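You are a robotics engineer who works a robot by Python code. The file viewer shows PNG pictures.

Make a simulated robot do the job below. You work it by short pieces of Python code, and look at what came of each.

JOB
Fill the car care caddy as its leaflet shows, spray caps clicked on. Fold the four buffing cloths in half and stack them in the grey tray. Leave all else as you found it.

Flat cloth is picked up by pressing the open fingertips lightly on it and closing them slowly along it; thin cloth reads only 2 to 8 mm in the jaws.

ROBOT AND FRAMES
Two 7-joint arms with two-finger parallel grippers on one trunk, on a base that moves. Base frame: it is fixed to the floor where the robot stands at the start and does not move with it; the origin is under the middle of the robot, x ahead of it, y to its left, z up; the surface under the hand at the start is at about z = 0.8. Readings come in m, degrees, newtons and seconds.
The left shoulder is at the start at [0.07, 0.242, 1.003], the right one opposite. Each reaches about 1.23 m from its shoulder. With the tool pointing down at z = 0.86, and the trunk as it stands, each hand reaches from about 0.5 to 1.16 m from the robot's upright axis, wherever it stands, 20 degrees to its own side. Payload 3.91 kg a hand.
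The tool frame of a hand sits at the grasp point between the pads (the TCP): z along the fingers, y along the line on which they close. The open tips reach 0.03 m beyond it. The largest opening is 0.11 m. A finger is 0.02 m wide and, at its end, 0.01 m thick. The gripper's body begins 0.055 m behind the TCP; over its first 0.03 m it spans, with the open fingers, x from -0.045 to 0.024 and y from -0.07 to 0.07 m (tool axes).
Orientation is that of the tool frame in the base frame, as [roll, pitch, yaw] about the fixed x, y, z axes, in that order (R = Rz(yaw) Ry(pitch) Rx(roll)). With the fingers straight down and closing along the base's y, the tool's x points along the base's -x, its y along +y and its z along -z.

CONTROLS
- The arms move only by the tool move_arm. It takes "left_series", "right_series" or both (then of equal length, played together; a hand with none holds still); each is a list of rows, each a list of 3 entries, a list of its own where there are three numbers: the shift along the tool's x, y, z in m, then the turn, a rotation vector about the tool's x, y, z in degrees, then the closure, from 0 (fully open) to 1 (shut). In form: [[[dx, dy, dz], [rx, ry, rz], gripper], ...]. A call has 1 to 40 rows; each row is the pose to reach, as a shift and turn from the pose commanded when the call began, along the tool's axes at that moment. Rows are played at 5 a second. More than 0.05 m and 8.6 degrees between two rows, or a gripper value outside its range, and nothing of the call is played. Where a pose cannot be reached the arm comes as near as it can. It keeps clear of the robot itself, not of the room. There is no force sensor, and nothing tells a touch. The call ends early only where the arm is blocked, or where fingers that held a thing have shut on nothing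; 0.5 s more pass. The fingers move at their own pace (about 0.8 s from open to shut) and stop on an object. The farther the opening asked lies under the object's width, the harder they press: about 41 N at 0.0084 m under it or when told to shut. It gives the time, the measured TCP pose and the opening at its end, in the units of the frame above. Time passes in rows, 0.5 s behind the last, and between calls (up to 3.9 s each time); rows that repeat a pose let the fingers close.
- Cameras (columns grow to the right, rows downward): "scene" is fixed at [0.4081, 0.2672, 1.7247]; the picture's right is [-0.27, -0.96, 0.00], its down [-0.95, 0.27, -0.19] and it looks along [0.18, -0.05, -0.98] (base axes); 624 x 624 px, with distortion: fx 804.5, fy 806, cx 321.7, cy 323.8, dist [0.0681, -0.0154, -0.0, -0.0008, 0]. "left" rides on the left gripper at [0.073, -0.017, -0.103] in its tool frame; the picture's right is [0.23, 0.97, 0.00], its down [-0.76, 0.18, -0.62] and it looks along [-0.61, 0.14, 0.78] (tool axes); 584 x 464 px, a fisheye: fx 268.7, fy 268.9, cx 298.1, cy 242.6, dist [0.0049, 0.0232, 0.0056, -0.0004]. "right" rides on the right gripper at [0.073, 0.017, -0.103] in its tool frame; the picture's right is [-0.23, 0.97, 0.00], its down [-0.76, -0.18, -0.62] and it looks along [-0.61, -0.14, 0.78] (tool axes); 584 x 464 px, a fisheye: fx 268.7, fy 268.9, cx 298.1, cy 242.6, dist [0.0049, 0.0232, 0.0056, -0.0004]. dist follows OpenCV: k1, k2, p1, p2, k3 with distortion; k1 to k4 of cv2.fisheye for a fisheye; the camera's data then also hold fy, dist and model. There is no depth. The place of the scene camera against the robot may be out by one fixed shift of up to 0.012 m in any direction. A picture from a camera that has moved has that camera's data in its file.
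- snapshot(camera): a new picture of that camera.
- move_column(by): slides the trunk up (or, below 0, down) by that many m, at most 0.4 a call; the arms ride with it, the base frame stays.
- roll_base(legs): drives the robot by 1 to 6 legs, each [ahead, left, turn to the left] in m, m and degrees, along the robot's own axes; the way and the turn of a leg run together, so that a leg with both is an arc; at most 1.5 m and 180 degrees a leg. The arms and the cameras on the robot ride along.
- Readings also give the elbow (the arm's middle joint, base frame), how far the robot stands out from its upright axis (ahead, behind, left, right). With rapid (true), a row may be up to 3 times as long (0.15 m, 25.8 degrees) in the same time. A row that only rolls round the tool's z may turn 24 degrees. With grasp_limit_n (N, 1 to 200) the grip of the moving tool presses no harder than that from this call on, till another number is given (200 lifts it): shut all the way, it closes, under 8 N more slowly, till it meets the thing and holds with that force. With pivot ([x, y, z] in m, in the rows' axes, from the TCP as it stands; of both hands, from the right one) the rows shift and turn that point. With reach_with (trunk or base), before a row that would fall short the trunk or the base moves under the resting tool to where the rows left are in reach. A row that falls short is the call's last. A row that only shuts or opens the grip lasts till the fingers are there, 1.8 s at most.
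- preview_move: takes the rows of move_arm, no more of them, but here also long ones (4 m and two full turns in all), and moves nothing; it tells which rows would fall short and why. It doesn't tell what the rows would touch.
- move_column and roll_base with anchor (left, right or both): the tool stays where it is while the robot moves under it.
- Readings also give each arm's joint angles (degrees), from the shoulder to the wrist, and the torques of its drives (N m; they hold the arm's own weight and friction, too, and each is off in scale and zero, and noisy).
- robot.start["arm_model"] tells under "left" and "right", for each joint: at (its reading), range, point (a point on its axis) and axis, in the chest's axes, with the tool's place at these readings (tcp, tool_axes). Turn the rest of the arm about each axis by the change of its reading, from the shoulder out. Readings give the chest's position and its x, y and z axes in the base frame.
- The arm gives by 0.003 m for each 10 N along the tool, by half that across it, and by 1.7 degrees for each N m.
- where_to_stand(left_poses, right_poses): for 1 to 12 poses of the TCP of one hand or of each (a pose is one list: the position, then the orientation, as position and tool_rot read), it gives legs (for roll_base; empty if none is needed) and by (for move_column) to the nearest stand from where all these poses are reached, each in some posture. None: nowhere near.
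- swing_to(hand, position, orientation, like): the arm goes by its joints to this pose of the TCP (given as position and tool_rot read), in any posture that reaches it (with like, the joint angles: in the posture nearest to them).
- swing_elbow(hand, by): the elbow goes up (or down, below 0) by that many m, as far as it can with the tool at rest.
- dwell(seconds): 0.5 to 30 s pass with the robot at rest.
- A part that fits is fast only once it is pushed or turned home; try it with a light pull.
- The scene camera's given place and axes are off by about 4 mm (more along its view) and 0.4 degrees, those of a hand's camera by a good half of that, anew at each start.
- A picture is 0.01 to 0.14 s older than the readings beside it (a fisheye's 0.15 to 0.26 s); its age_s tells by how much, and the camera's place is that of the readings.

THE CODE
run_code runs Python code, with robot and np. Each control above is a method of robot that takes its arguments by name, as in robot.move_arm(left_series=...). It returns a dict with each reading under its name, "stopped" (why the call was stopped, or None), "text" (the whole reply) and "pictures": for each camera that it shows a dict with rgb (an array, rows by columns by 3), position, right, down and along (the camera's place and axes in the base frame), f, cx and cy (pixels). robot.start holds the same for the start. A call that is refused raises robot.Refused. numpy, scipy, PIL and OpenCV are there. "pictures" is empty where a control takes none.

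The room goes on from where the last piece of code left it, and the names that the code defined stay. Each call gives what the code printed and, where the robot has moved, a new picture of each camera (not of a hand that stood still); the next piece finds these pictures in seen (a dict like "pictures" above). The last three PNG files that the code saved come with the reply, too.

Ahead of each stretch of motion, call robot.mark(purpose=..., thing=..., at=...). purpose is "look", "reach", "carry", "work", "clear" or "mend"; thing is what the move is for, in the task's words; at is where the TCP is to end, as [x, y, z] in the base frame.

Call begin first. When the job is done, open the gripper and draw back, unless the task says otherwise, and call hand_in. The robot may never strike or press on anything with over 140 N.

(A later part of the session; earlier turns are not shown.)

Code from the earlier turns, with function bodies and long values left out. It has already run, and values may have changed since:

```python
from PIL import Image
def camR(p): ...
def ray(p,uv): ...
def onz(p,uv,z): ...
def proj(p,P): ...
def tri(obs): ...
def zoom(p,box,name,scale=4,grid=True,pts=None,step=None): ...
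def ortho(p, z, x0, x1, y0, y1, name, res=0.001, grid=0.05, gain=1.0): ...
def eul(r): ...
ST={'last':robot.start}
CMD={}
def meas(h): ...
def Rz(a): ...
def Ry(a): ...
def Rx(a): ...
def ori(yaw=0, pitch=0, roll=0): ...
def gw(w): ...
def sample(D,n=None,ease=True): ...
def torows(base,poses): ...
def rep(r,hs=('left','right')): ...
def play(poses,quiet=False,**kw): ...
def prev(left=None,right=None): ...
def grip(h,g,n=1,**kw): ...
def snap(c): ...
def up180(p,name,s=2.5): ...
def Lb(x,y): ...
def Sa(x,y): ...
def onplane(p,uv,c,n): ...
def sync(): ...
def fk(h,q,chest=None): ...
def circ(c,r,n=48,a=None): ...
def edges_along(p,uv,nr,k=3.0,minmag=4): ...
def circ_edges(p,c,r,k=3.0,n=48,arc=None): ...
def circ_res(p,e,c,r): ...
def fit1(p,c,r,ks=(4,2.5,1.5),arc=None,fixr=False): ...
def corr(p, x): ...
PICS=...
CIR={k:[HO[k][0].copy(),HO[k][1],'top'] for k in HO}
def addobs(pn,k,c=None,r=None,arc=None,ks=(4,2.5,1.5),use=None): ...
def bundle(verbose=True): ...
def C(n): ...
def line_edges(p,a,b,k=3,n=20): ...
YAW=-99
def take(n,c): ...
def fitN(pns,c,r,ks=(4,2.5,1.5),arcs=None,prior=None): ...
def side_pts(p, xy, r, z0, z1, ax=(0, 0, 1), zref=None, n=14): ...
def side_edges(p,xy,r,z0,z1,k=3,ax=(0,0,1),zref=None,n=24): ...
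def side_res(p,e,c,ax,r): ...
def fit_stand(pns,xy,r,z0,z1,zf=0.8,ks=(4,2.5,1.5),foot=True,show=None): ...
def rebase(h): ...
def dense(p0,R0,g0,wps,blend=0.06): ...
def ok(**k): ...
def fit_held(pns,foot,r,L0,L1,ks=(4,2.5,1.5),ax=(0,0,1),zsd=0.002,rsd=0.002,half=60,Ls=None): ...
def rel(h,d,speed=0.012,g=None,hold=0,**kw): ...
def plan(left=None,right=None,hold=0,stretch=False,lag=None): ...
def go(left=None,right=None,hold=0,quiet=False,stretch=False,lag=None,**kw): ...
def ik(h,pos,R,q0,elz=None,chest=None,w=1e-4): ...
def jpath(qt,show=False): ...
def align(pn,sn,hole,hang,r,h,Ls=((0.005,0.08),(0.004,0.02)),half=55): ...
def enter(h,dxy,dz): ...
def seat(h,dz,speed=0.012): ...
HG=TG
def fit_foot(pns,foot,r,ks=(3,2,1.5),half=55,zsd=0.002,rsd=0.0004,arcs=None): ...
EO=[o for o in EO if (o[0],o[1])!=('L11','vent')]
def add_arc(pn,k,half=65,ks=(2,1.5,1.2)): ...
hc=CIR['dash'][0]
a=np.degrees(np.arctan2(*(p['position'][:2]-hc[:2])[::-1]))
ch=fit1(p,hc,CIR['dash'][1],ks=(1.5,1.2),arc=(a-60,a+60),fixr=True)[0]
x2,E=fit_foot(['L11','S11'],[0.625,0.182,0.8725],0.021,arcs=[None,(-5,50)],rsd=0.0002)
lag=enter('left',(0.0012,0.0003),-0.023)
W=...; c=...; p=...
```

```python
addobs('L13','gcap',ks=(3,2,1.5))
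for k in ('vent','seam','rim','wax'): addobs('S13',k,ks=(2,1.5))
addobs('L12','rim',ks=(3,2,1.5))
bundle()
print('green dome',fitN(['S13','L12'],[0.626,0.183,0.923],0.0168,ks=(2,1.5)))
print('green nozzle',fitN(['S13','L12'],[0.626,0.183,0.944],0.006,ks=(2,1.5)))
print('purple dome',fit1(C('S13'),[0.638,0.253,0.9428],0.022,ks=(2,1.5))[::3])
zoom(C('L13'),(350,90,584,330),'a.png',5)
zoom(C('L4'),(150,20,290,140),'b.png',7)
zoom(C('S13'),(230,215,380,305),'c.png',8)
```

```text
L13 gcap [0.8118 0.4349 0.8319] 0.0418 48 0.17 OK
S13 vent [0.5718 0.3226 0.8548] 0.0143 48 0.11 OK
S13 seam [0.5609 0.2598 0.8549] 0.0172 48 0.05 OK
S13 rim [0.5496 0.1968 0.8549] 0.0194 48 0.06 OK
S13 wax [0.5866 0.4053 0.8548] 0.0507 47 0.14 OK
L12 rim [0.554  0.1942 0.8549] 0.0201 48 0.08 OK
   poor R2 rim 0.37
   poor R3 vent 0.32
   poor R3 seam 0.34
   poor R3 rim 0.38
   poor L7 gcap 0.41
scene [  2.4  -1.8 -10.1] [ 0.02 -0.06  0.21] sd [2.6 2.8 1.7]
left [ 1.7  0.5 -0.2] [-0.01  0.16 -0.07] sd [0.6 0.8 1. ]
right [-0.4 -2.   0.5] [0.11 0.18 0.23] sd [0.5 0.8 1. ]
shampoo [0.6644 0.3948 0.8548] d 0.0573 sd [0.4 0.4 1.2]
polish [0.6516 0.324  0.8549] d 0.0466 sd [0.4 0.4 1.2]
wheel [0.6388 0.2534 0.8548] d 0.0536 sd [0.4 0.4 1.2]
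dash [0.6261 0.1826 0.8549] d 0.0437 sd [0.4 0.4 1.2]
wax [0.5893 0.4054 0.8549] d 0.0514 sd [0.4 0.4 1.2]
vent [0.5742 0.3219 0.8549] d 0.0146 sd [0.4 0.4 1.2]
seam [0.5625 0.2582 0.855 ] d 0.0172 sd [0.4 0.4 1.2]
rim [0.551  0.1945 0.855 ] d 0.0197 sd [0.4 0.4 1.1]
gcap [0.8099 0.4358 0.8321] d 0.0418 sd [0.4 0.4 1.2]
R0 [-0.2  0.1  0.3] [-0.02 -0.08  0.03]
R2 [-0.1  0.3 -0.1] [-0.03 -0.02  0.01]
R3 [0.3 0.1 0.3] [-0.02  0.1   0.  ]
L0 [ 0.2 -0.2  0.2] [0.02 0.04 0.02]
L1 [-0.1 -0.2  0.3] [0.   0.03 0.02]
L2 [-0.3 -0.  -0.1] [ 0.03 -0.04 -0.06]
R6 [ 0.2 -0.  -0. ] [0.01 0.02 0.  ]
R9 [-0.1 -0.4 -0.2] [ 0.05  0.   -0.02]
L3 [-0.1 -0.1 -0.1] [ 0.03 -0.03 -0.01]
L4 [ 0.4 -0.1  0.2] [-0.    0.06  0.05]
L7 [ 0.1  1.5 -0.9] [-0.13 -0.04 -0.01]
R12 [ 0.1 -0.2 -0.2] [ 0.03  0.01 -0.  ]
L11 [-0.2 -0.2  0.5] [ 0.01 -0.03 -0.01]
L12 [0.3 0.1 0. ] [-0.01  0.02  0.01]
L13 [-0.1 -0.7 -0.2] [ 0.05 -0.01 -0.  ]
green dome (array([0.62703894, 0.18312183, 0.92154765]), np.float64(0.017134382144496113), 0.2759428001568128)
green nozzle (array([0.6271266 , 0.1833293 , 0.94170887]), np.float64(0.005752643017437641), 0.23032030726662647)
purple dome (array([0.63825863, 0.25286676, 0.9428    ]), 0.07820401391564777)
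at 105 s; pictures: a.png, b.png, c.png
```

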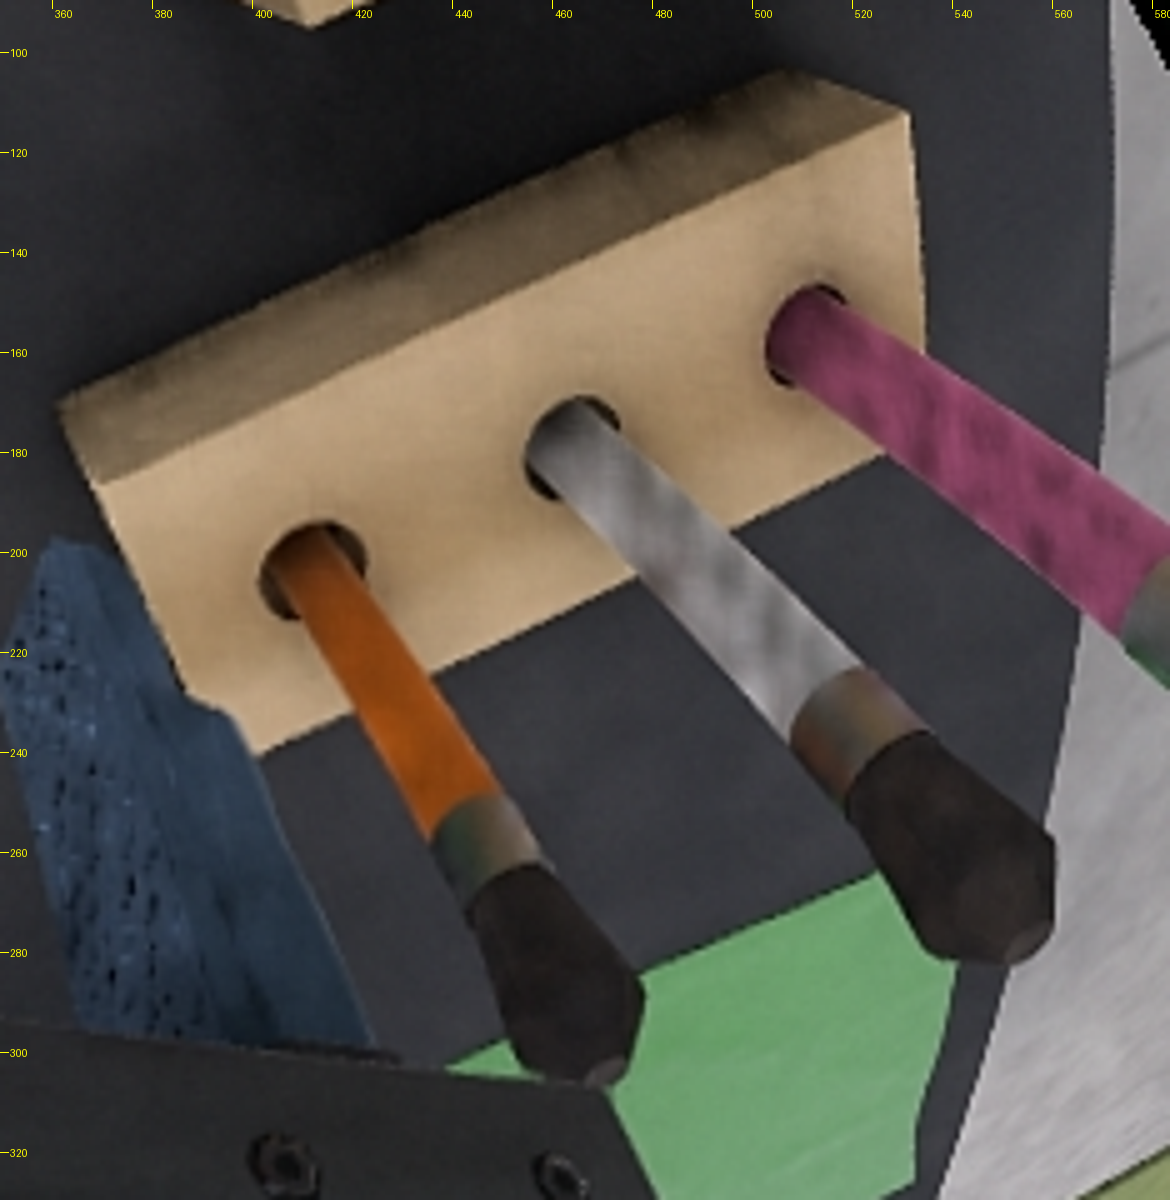

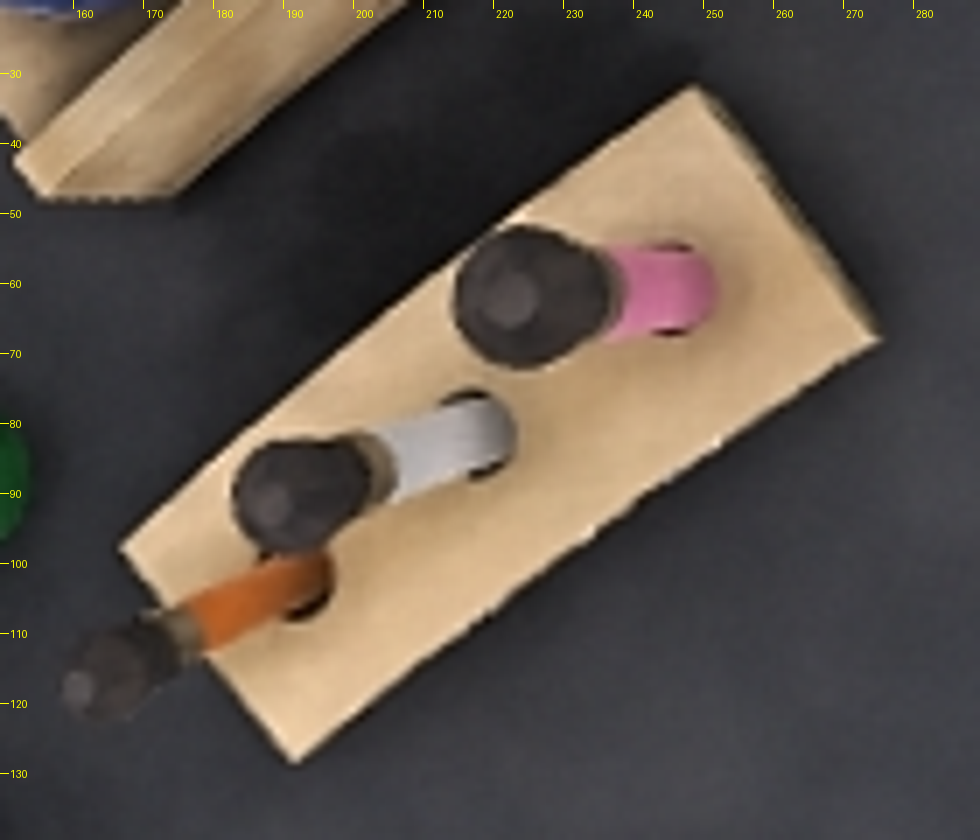

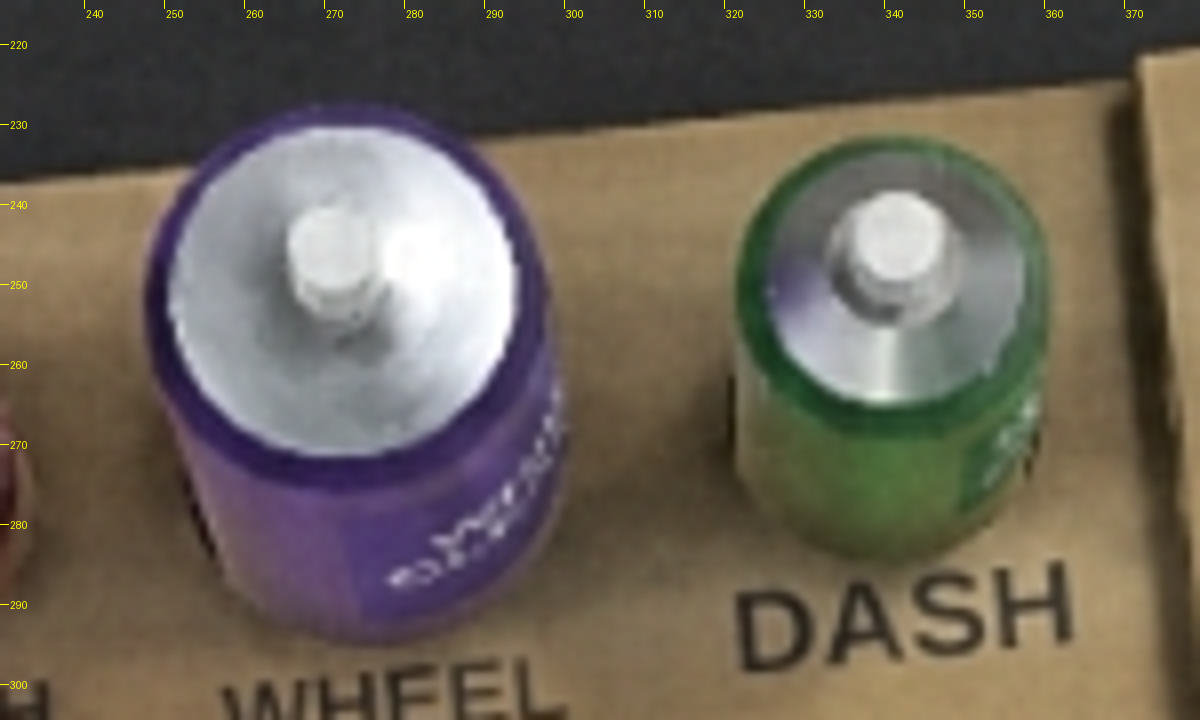

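```python
def zi(x,y): return (350+x/5-.5,90+y/5-.5)
def z4(x,y): return (150+x/7-.5,20+y/7-.5)
BT={}
BT['orange']=tri([(C('L13'),zi(604,1074)),(C('L4'),z4(78,686))]); BT['grey']=tri([(C('L13'),zi(1026,948)),(C('L4'),z4(275,505))])
print(BT)
for nm,a,b in (('o',zi(313,570),z4(296,582)),('g',zi(572,447),z4(474,435)),('p',zi(808,335),z4(670,289))): print(nm,tri([(C('L13'),a),(C('L4'),b)]))
print('block',tri([(C('L13'),zi(909,113)),(C('L4'),z4(695,86))]),tri([(C('L13'),zi(100,483)),(C('L4'),z4(119,547))]))
g=CIR['gcap'][0]; R=ori(36)
for nm,pt in (('body',[[-0.045,0.07,-0.055],[-0.045,-0.07,-0.055],[0.024,0.07,-0.055],[0.024,-0.07,-0.055]]),('cam',[[0.073,-0.017,-0.103]])):
    print(nm,(R.apply(pt)+[g[0],g[1],0.843]).round(3))
```

```text
{'orange': (array([0.7553115 , 0.53269225, 0.94953147]), [array([ 0., -0.]), array([-0.,  0.])]), 'grey': (array([0.70094493, 0.54311698, 0.95950308]), [array([ 0.1, -0.2]), array([-0. ,  0.1])])}
o (array([0.7553434 , 0.53356175, 0.83421884]), [array([-0.3,  0.6]), array([ 0.1, -0.4])])
g (array([0.70064453, 0.54240832, 0.83424315]), [array([-0.1,  0.3]), array([ 0. , -0.2])])
p (array([0.64615386, 0.55136606, 0.83481438]), [array([-0.1,  0.2]), array([ 0. , -0.2])])
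block (array([0.6108003 , 0.52243846, 0.83480061]), [array([-0.1,  0.1]), array([ 0. , -0.1])]) (array([0.77805809, 0.49330879, 0.83542679]), [array([-0.5,  0.9]), array([ 0.2, -0.5])])
body [[0.805 0.519 0.898]
 [0.887 0.406 0.898]
 [0.749 0.478 0.898]
 [0.832 0.365 0.898]]
cam [[0.761 0.379 0.946]]
at 105 s; pictures: none, as the robot has not moved
```

```python
rebase('left')
go(left=[([g[0],g[1]+0.0003,0.841],ori(36),None,0.025)])
r=grip('left',1.0,grasp_limit_n=22)
p=take('L14','left')
HC=meas('left')[0][2]-0.8; print('hang',HC)
GC=np.array([0.6270,0.1832])
W=[([g[0]-0.005,g[1]-0.005,1.04],ori(40)),([GC[0]+0.005,GC[1]+0.01,1.04],ori(81),None,0.042,0.03),([GC[0],GC[1],0.948+HC],ori(81),None,0.02)]
if 0.038<r['left_width']<0.044 and ok(left=W):
    robot.mark(purpose="carry",thing="green spray cap onto the green can",at=[GC[0],GC[1],0.917+HC])
    go(left=W,hold=1)
    p=take('L15','left'); s=take('S14','scene')
    zoom(p,(230,90,370,270),'a.png',6); zoom(C('L14'),(230,90,370,270),'b.png',5)
    zoom(s,(300,210,400,310),'c.png',8)
```

```text
left [0.8102, 0.4376, 0.8419] [-180.0, -0.2, -144.2] w 0.0682 q [99.9, 55.2, -121.8, 93.0, 94.4, -65.8, 71.2] el [0.403, 0.669, 1.242]
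left [0.8102, 0.4368, 0.842] [180.0, 0.2, -144.3] w 0.0393 q [100.6, 55.0, -122.7, 93.2, 94.4, -65.3, 71.4] el [0.404, 0.668, 1.245]
hang 0.041999999999999926
every row is in reach
left [0.626, 0.1846, 0.9898] [-179.9, 0.3, -99.3] w 0.0398 q [114.5, 47.7, -120.6, 125.2, 95.9, -71.2, 153.1] el [0.431, 0.621, 1.346]
at 112 s; pictures: scene, left, a.png, b.png, c.png
```

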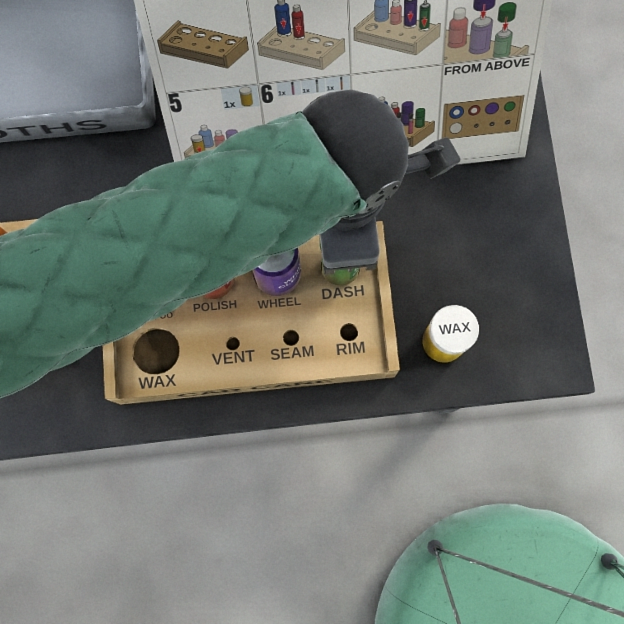

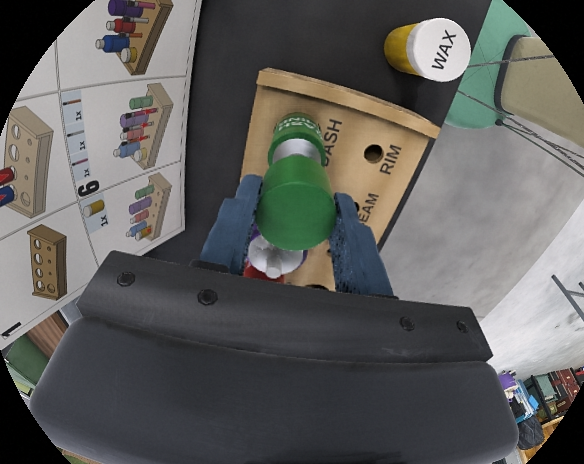

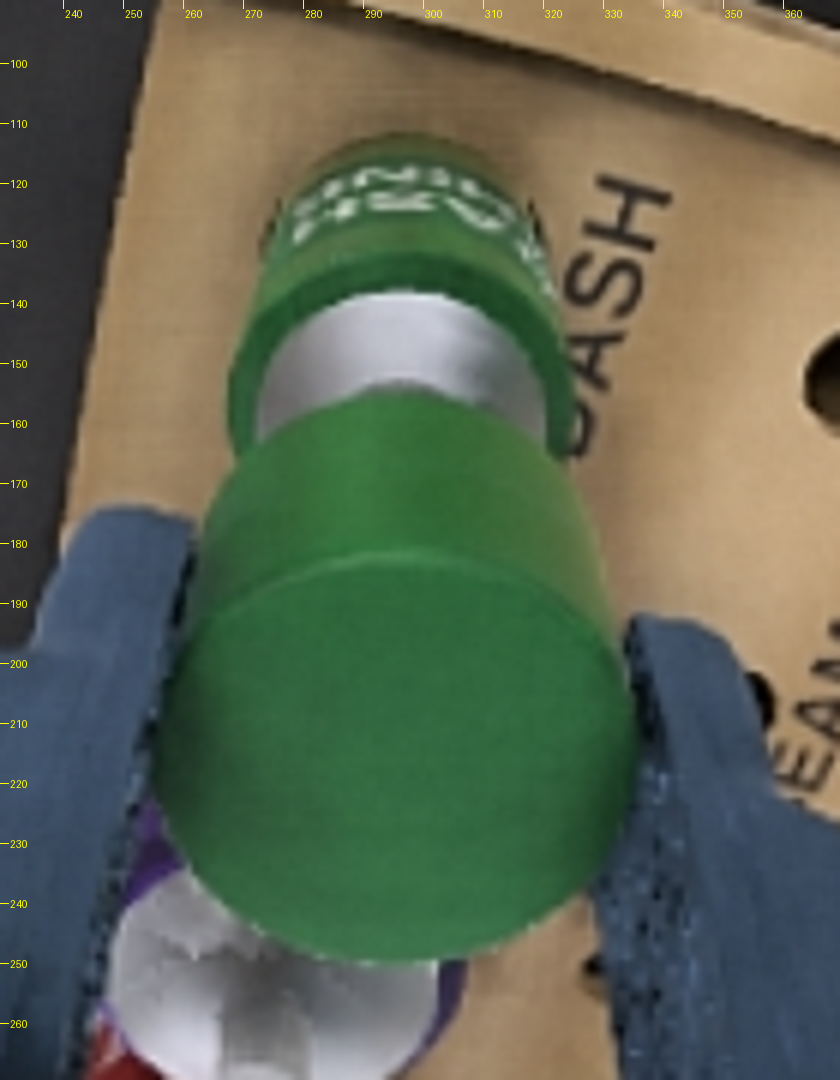

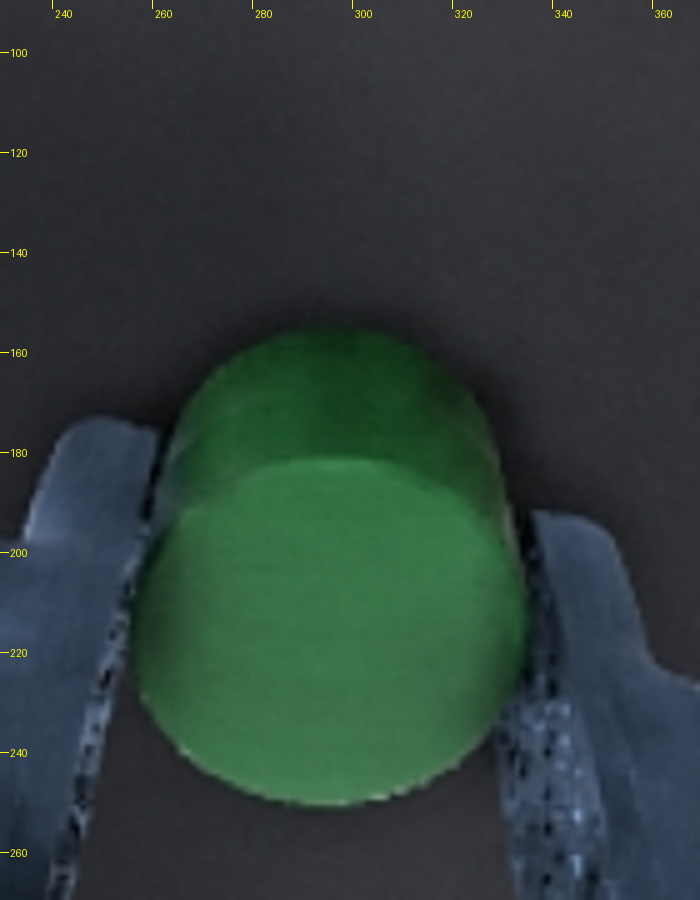

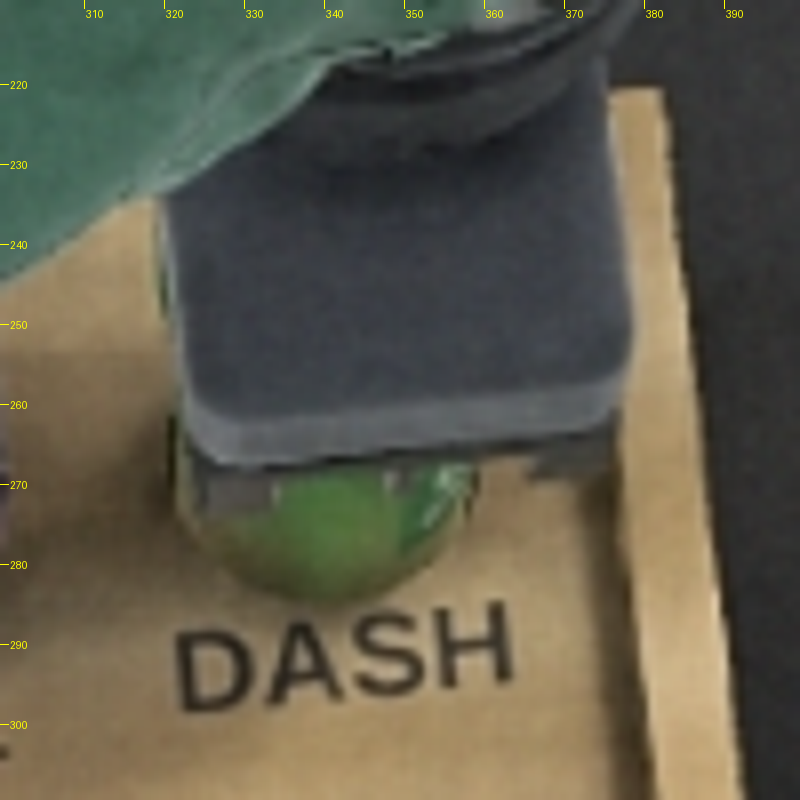

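```python
addobs('L15','rim',ks=(3,2,1.5)); bundle(False)
def cap_align(pn,h,hang,can,zd,rd,rc,hcap=0.032):
    p=C(pn); t=meas(h)[0]; a=np.degrees(np.arctan2(*(p['position'][:2]-t[:2])[::-1]))
    cb,r1,e1,m1=fit1(p,t-[0,0,hang],rc,ks=(3,2,1.5),arc=(a-60,a+60),fixr=True)
    ct,r2,e2,m2=fit1(p,t-[0,0,hang-hcap],rc,ks=(3,2,1.5))
    cd,r3,e3,m3=fit1(p,np.r_[can,zd],rd,ks=(3,2,1.5),arc=(a-85,a+85))
    cd2=fit1(p,np.r_[can,zd],rd,ks=(3,2,1.5),arc=(a-85,a+85),fixr=True)[0]
    print('tcp',t,'cap bottom',cb.round(4),round(m1,2),'top',ct.round(4),round(2*r2,4),round(m2,2)); print('dome',cd.round(4),round(2*r3,4),round(m3,2),'fixed r',cd2.round(4),'earlier',can)
    print('shift from bottom',((cd-cb)*1000).round(1),'from top',((cd-ct)*1000).round(1))
    zoom(p,(230,90,370,270),'a.png',6,pts=np.r_[e1,e2,e3])
    return cb,ct,cd
cb,ct,cd=cap_align('L15','left',HC,GC,0.9215,0.017,0.0205)
```

```text
L15 rim [0.5505 0.1927 0.855 ] 0.0174 40 0.57 rejected
   poor R2 rim 0.37
   poor R3 vent 0.32
   poor R3 seam 0.34
   poor R3 rim 0.38
   poor L7 gcap 0.41
scene [  2.4  -1.8 -10.1] [ 0.02 -0.06  0.21] sd [2.6 2.8 1.7]
left [ 1.7  0.5 -0.2] [-0.01  0.16 -0.07] sd [0.6 0.8 1. ]
right [-0.4 -2.   0.5] [0.11 0.18 0.23] sd [0.5 0.8 1. ]
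tcp [0.626  0.1846 0.9898] cap bottom [0.626  0.1846 0.9478] 0.37 top [0.6259 0.1862 0.9798] 0.0419 0.33
dome [0.6269 0.1803 0.9215] 0.0349 0.33 fixed r [0.6264 0.1808 0.9215] earlier [0.627  0.1832]
shift from bottom [  1.   -4.3 -26.3] from top [  1.   -6.  -58.3]
at 112 s; pictures: a.png
```

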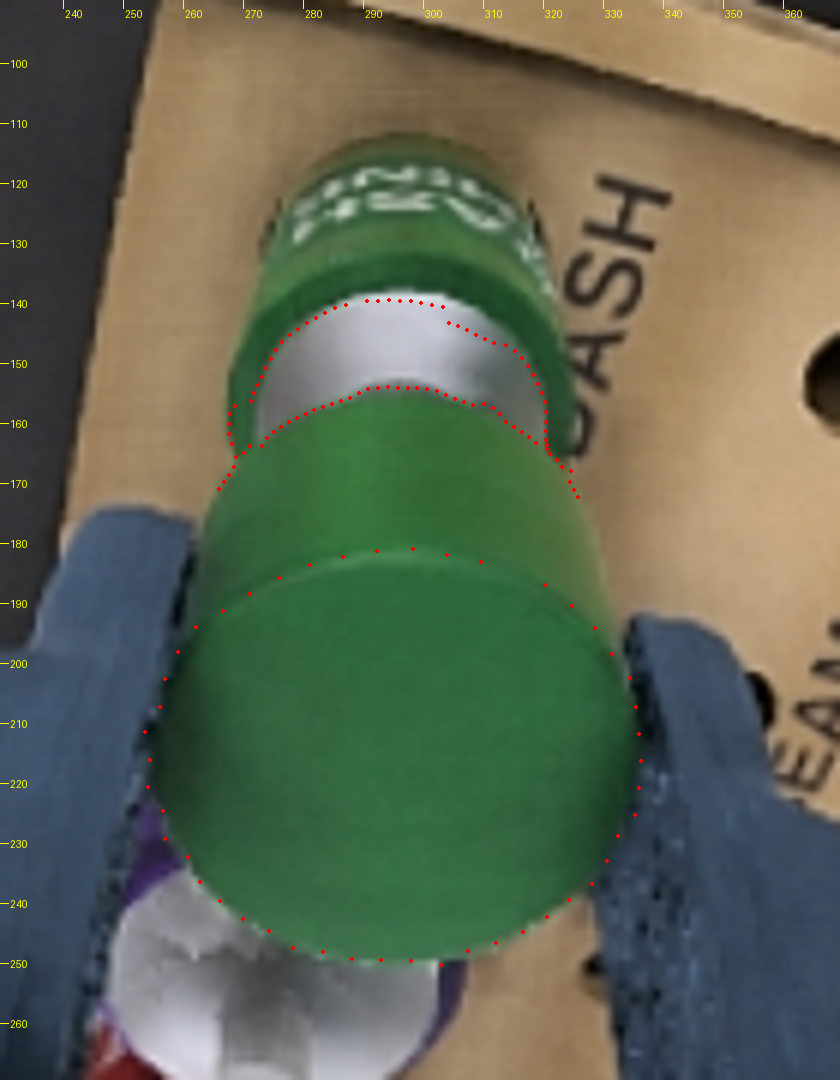

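```python
p=take('L16','left'); print(PICS['L15'][1]['position'],PICS['L16'][1]['position'],PICS['L15'][1]['along'],PICS['L16'][1]['along'])
pts=np.concatenate([proj(p,circ(*CIR[k][:2])) for k in ('rim','dash')]+[proj(p,circ(np.r_[GC,0.9215],0.017))])
zoom(p,(250,90,410,200),'a.png',8,pts=pts)
for k in ('rim','seam','vent','wax'): print(k,((fit1(C('S14'),*CIR[k][:2])[0]-CIR[k][0])*1000).round(1))
print(fit1(p,*CIR['rim'][:2],ks=(6,4,2,1.5))[::3])
p12=C('L12'); zoom(p12,(250,90,410,200),'b.png',8,pts=np.concatenate([proj(p12,circ(*CIR[k][:2])) for k in ('rim','dash')]+[proj(p12,circ(np.r_[GC,0.9215],0.017))]))
print(PICS['L12'][1]['position'],PICS['L12'][1]['along'])
```

```text
[0.6314 0.1103 1.0929] [0.6314 0.1103 1.0929] [-0.0399  0.6267 -0.7783] [-0.0399  0.6267 -0.7783]
rim [0. 0. 0.]
seam [ 0.1 -0.   0. ]
vent [-0.3 -0.2  0. ]
wax [-0.7 -0.6  0. ]
(array([0.55294043, 0.18972425, 0.85503089]), 0.08475710602032885)
[0.6329 0.1098 1.1109] [-0.0427  0.6215 -0.7822]
at 112 s; pictures: a.png, b.png
```

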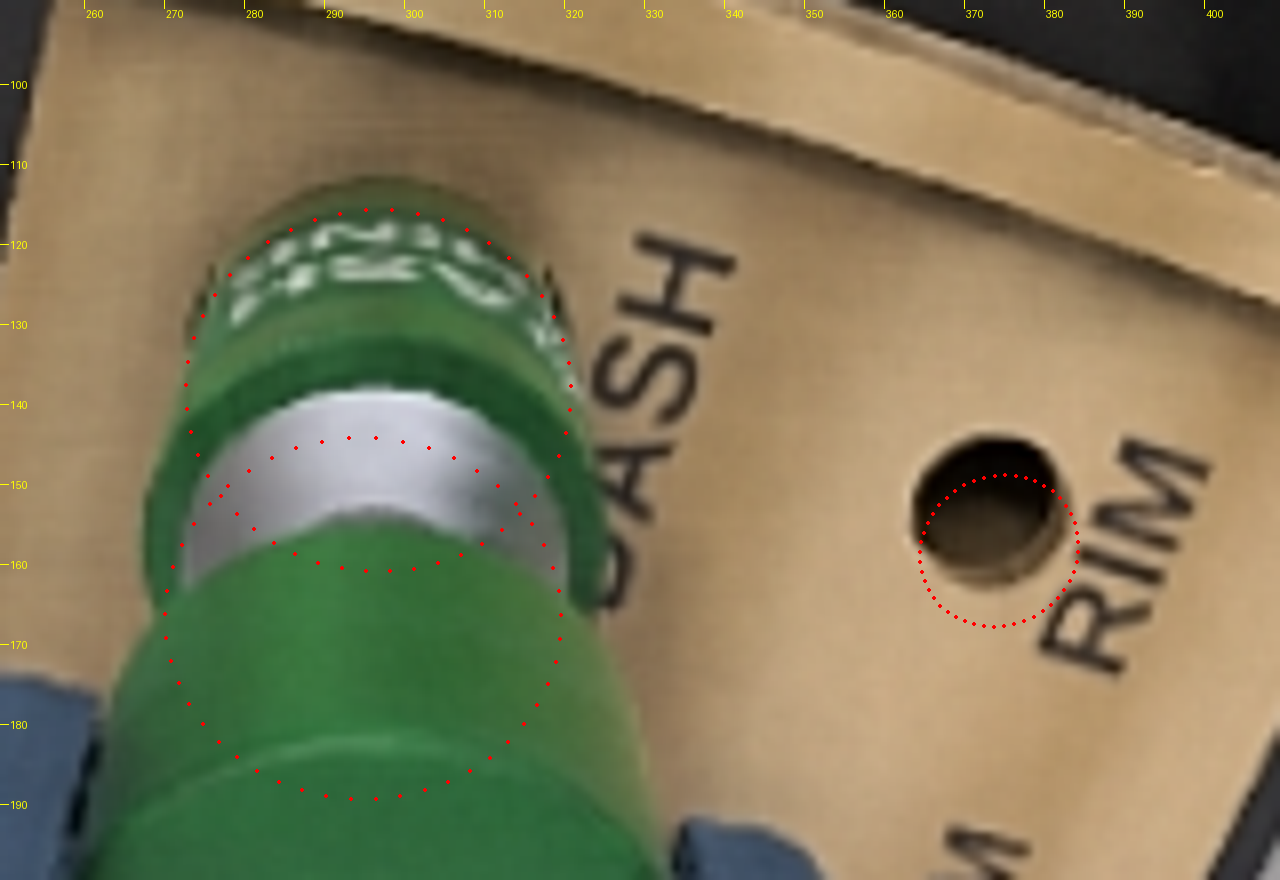

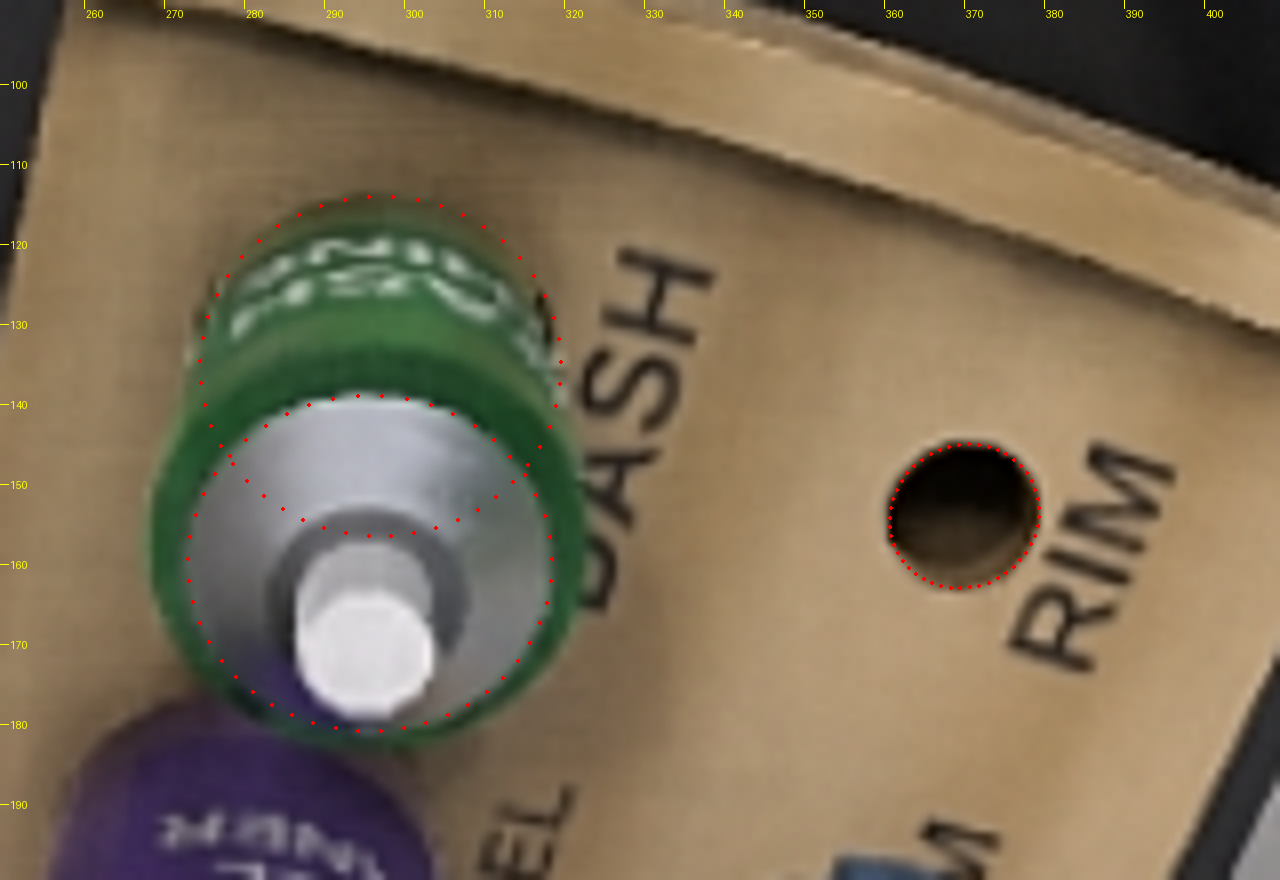

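```python
print(PICS['L15'][1]['age_s'],PICS['L16'][1]['age_s'])
def settle():
    ST['last']=robot.dwell(seconds=0.5)
settle(); print(meas('left')[0],ST['last']['left_tool_rot'],ST['last']['time_s'])
p=take('L16','left')
addobs('L16','rim',ks=(5,3,2,1.5),use=p)
cb,ct,cd=cap_align('L16','left',HC,GC,0.9215,0.017,0.0205)
```

```text
0.253 0.253
[0.6259 0.1852 0.99  ] [-179.9, 0.2, -99.3] 112.7
L16 rim [0.5503 0.1947 0.855 ] 0.0203 48 0.09 OK
tcp [0.6259 0.1852 0.99  ] cap bottom [0.6257 0.1851 0.948 ] 0.13 top [0.6255 0.1868 0.98  ] 0.0419 0.37
dome [0.6266 0.1838 0.9215] 0.0351 0.09 fixed r [0.6266 0.1831 0.9215] earlier [0.627  0.1832]
shift from bottom [  0.9  -1.3 -26.5] from top [  1.1  -3.  -58.5]
at 113 s; pictures: scene, a.png
```

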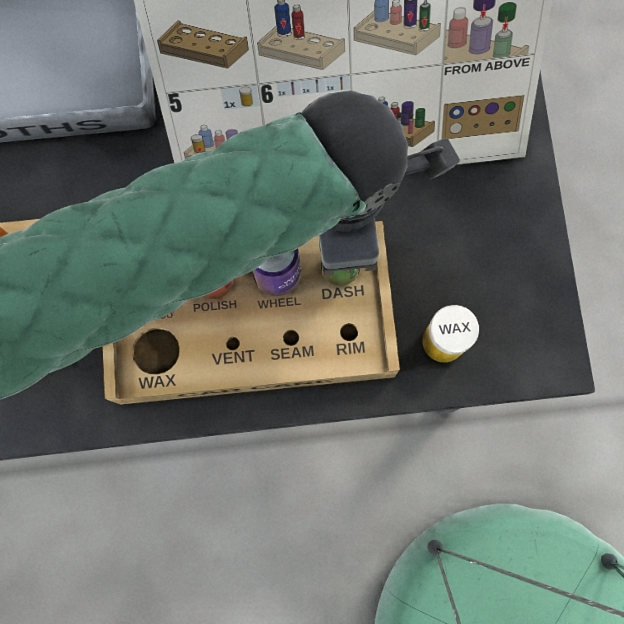

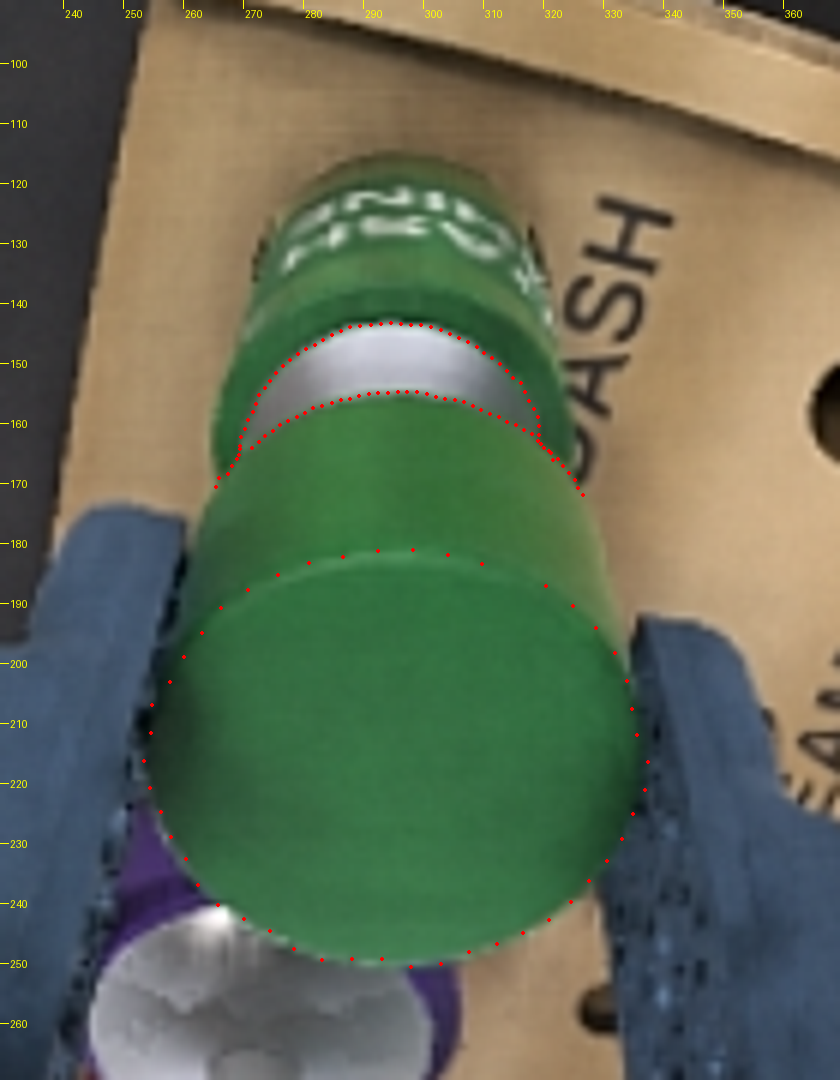

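```python
T0=np.array(ST['last']['left_joint torques']); M0=meas('left')[0]; C0=CMD['left'][0].copy()
def status(h,T0,M0,C0):
    m=meas(h)[0]; give=(m-M0)-(CMD[h][0]-C0)
    print('tcp',m,'give mm',(give*1000).round(1),'dtorque',(np.array(ST['last'][h+'_joint torques'])-T0).round(1),'w',ST['last'][h+'_width'])
go(left=[(C0+[0.0009,-0.0017,-0.01],None,None,0.008),(C0+[0.0009,-0.0017,-0.032],None,None,0.006)],hold=1)
status('left',T0,M0,C0)
p=take('L17','left'); zoom(p,(230,100,370,270),'a.png',6)
```

```text
left [0.6267, 0.1829, 0.9623] [-179.8, 0.2, -99.3] w 0.0412 q [111.9, 47.2, -121.2, 124.7, 93.2, -69.6, 153.8] el [0.44, 0.618, 1.331]
tcp [0.6267 0.1829 0.9623] give mm [-0.1 -0.6  4.3] dtorque [-5.2  0.3 -6.7  1.2 -0.   0.1 -0. ] w 0.0412
at 114 s; pictures: scene, left, a.png
```

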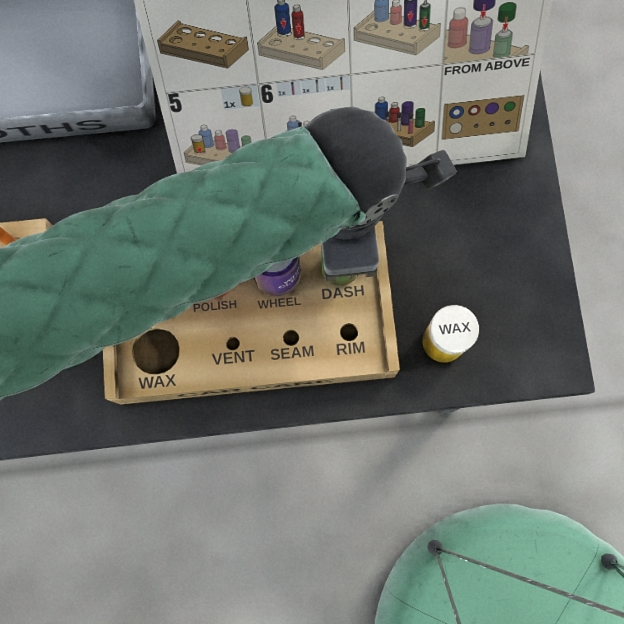

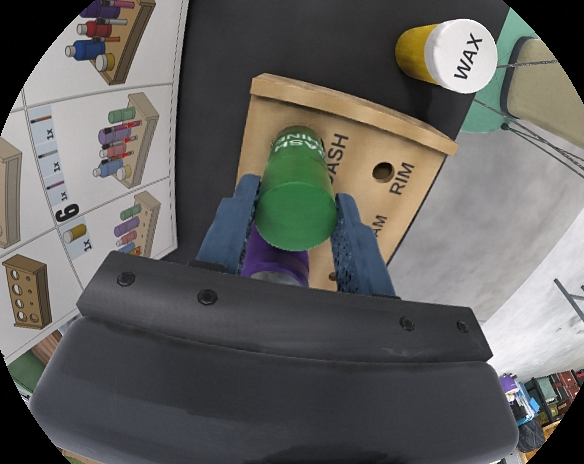

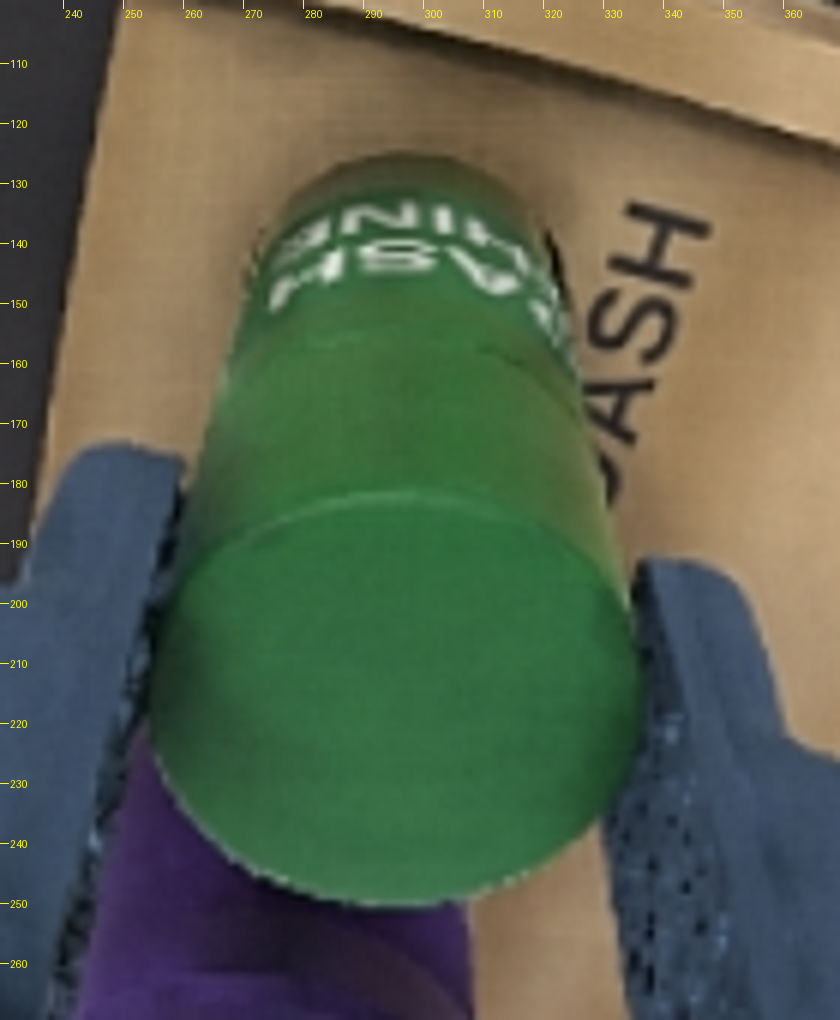

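```python
robot.mark(purpose="work",thing="press the green spray cap until it clicks",at=[0.627,0.183,0.958])
rel('left',[0,0,-0.008],speed=0.003,hold=1)
status('left',T0,M0,C0)
p=take('L18','left'); zoom(p,(230,100,370,270),'a.png',6)
```

```text
left [0.6269, 0.1829, 0.9611] [-179.9, 0.2, -99.3] w 0.0412 q [111.7, 47.0, -121.4, 124.5, 93.2, -69.4, 153.7] el [0.441, 0.617, 1.331]
tcp [0.6269 0.1829 0.9611] give mm [ 0.1 -0.6 11.1] dtorque [-12.    0.3 -15.5   1.2  -0.5   0.5   0. ] w 0.0412
at 115 s; pictures: scene, a.png
```

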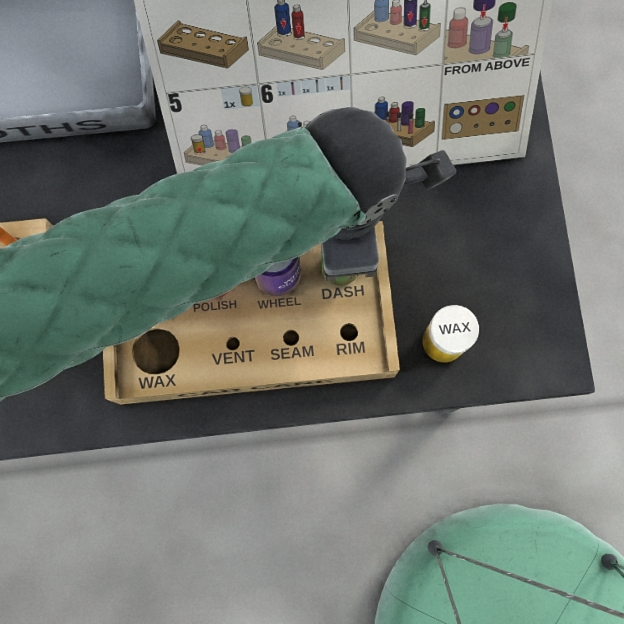

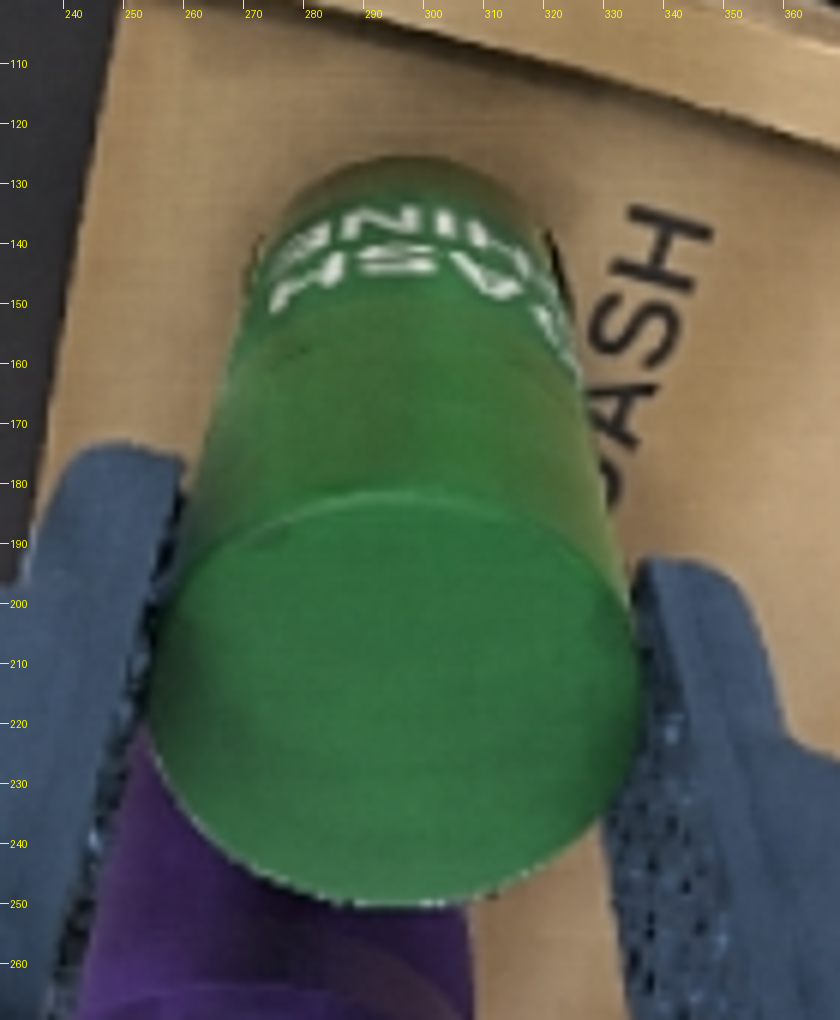

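```python
rel('left',[0,0,-0.005],speed=0.003,hold=1)
status('left',T0,M0,C0)
p=take('L19','left'); zoom(p,(230,100,370,270),'a.png',6)
```

```text
left [0.6269, 0.1826, 0.9547] [-180.0, 0.1, -99.2] w 0.0412 q [111.2, 47.0, -121.5, 124.4, 92.8, -69.1, 153.8] el [0.443, 0.616, 1.327]
tcp [0.6269 0.1826 0.9547] give mm [ 0.1 -0.9  9.7] dtorque [-11.5   0.4 -14.9   1.3  -0.5   0.4   0. ] w 0.0412
at 117 s; pictures: scene, left, a.png
```

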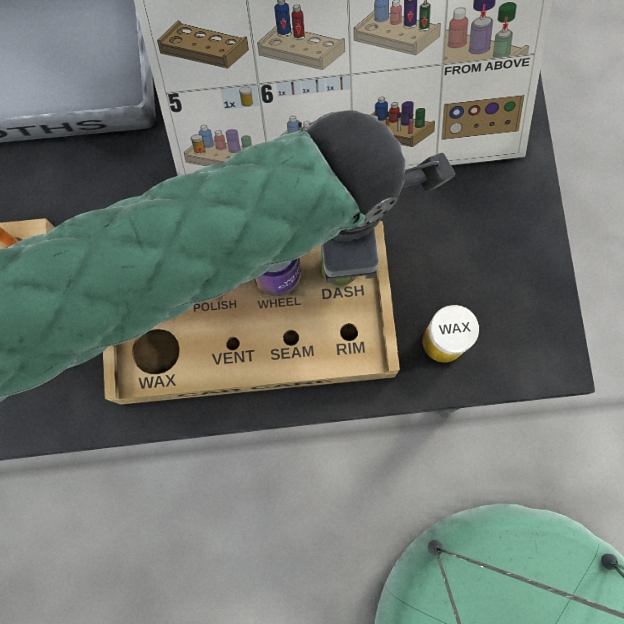

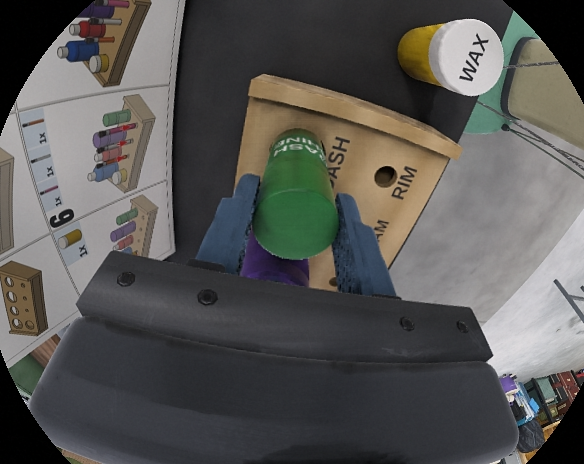

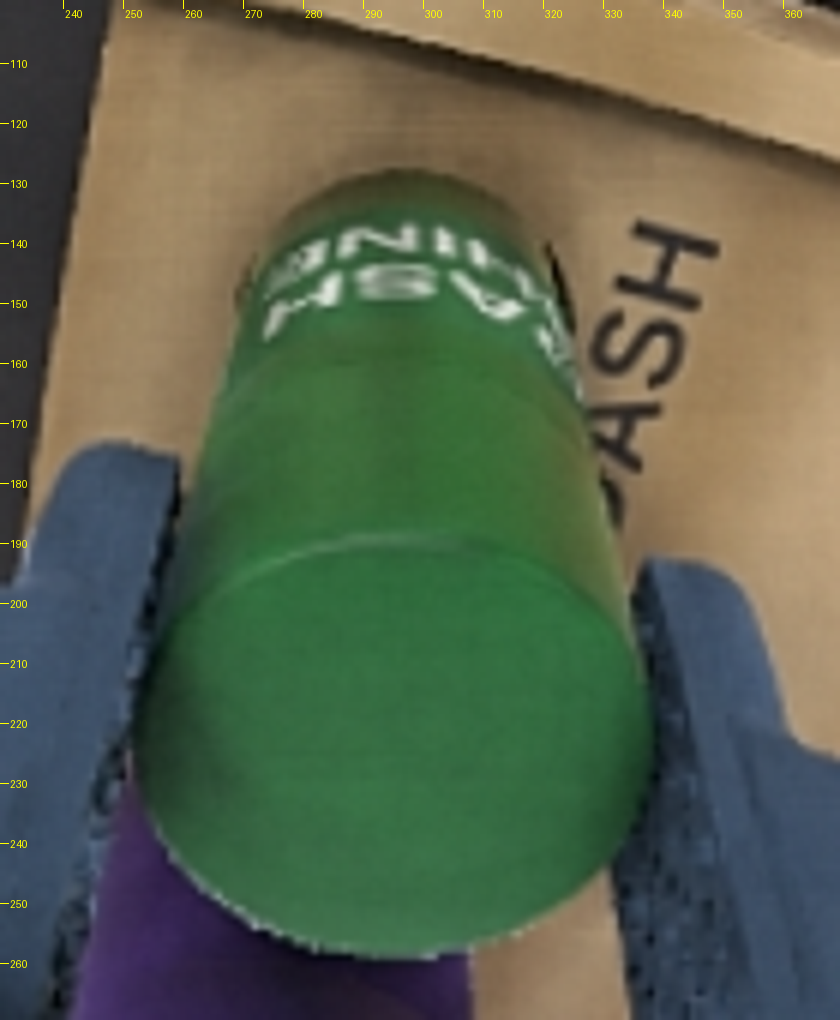

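```python
robot.mark(purpose="work",thing="light pull on the green spray cap",at=[0.627,0.183,0.965])
rel('left',[0,0,0.020],speed=0.006,hold=2)
status('left',T0,M0,C0)
p=take('L20','left')
a=zoom(C('L19'),(250,110,350,270),None,7); b=zoom(p,(250,110,350,270),None,7)
def side(ims,name):
    W_=Image.new('RGB',(sum(i.size[0] for i in ims),max(i.size[1] for i in ims))); x=0
    for i in ims: W_.paste(i,(x,0)); x+=i.size[0]
    W_.save(name)
side([a,b],'a.png')
```

```text
left [0.6273, 0.1835, 0.9648] [179.9, 0.0, -99.2] w 0.0412 q [112.5, 47.1, -121.6, 124.8, 93.9, -69.5, 153.6] el [0.439, 0.617, 1.335]
tcp [0.6273 0.1835 0.9648] give mm [ 0.5  0.  -0.2] dtorque [1.  1.1 0.9 1.  0.  0.1 0. ] w 0.0412
at 118 s; pictures: scene, left, a.png
```

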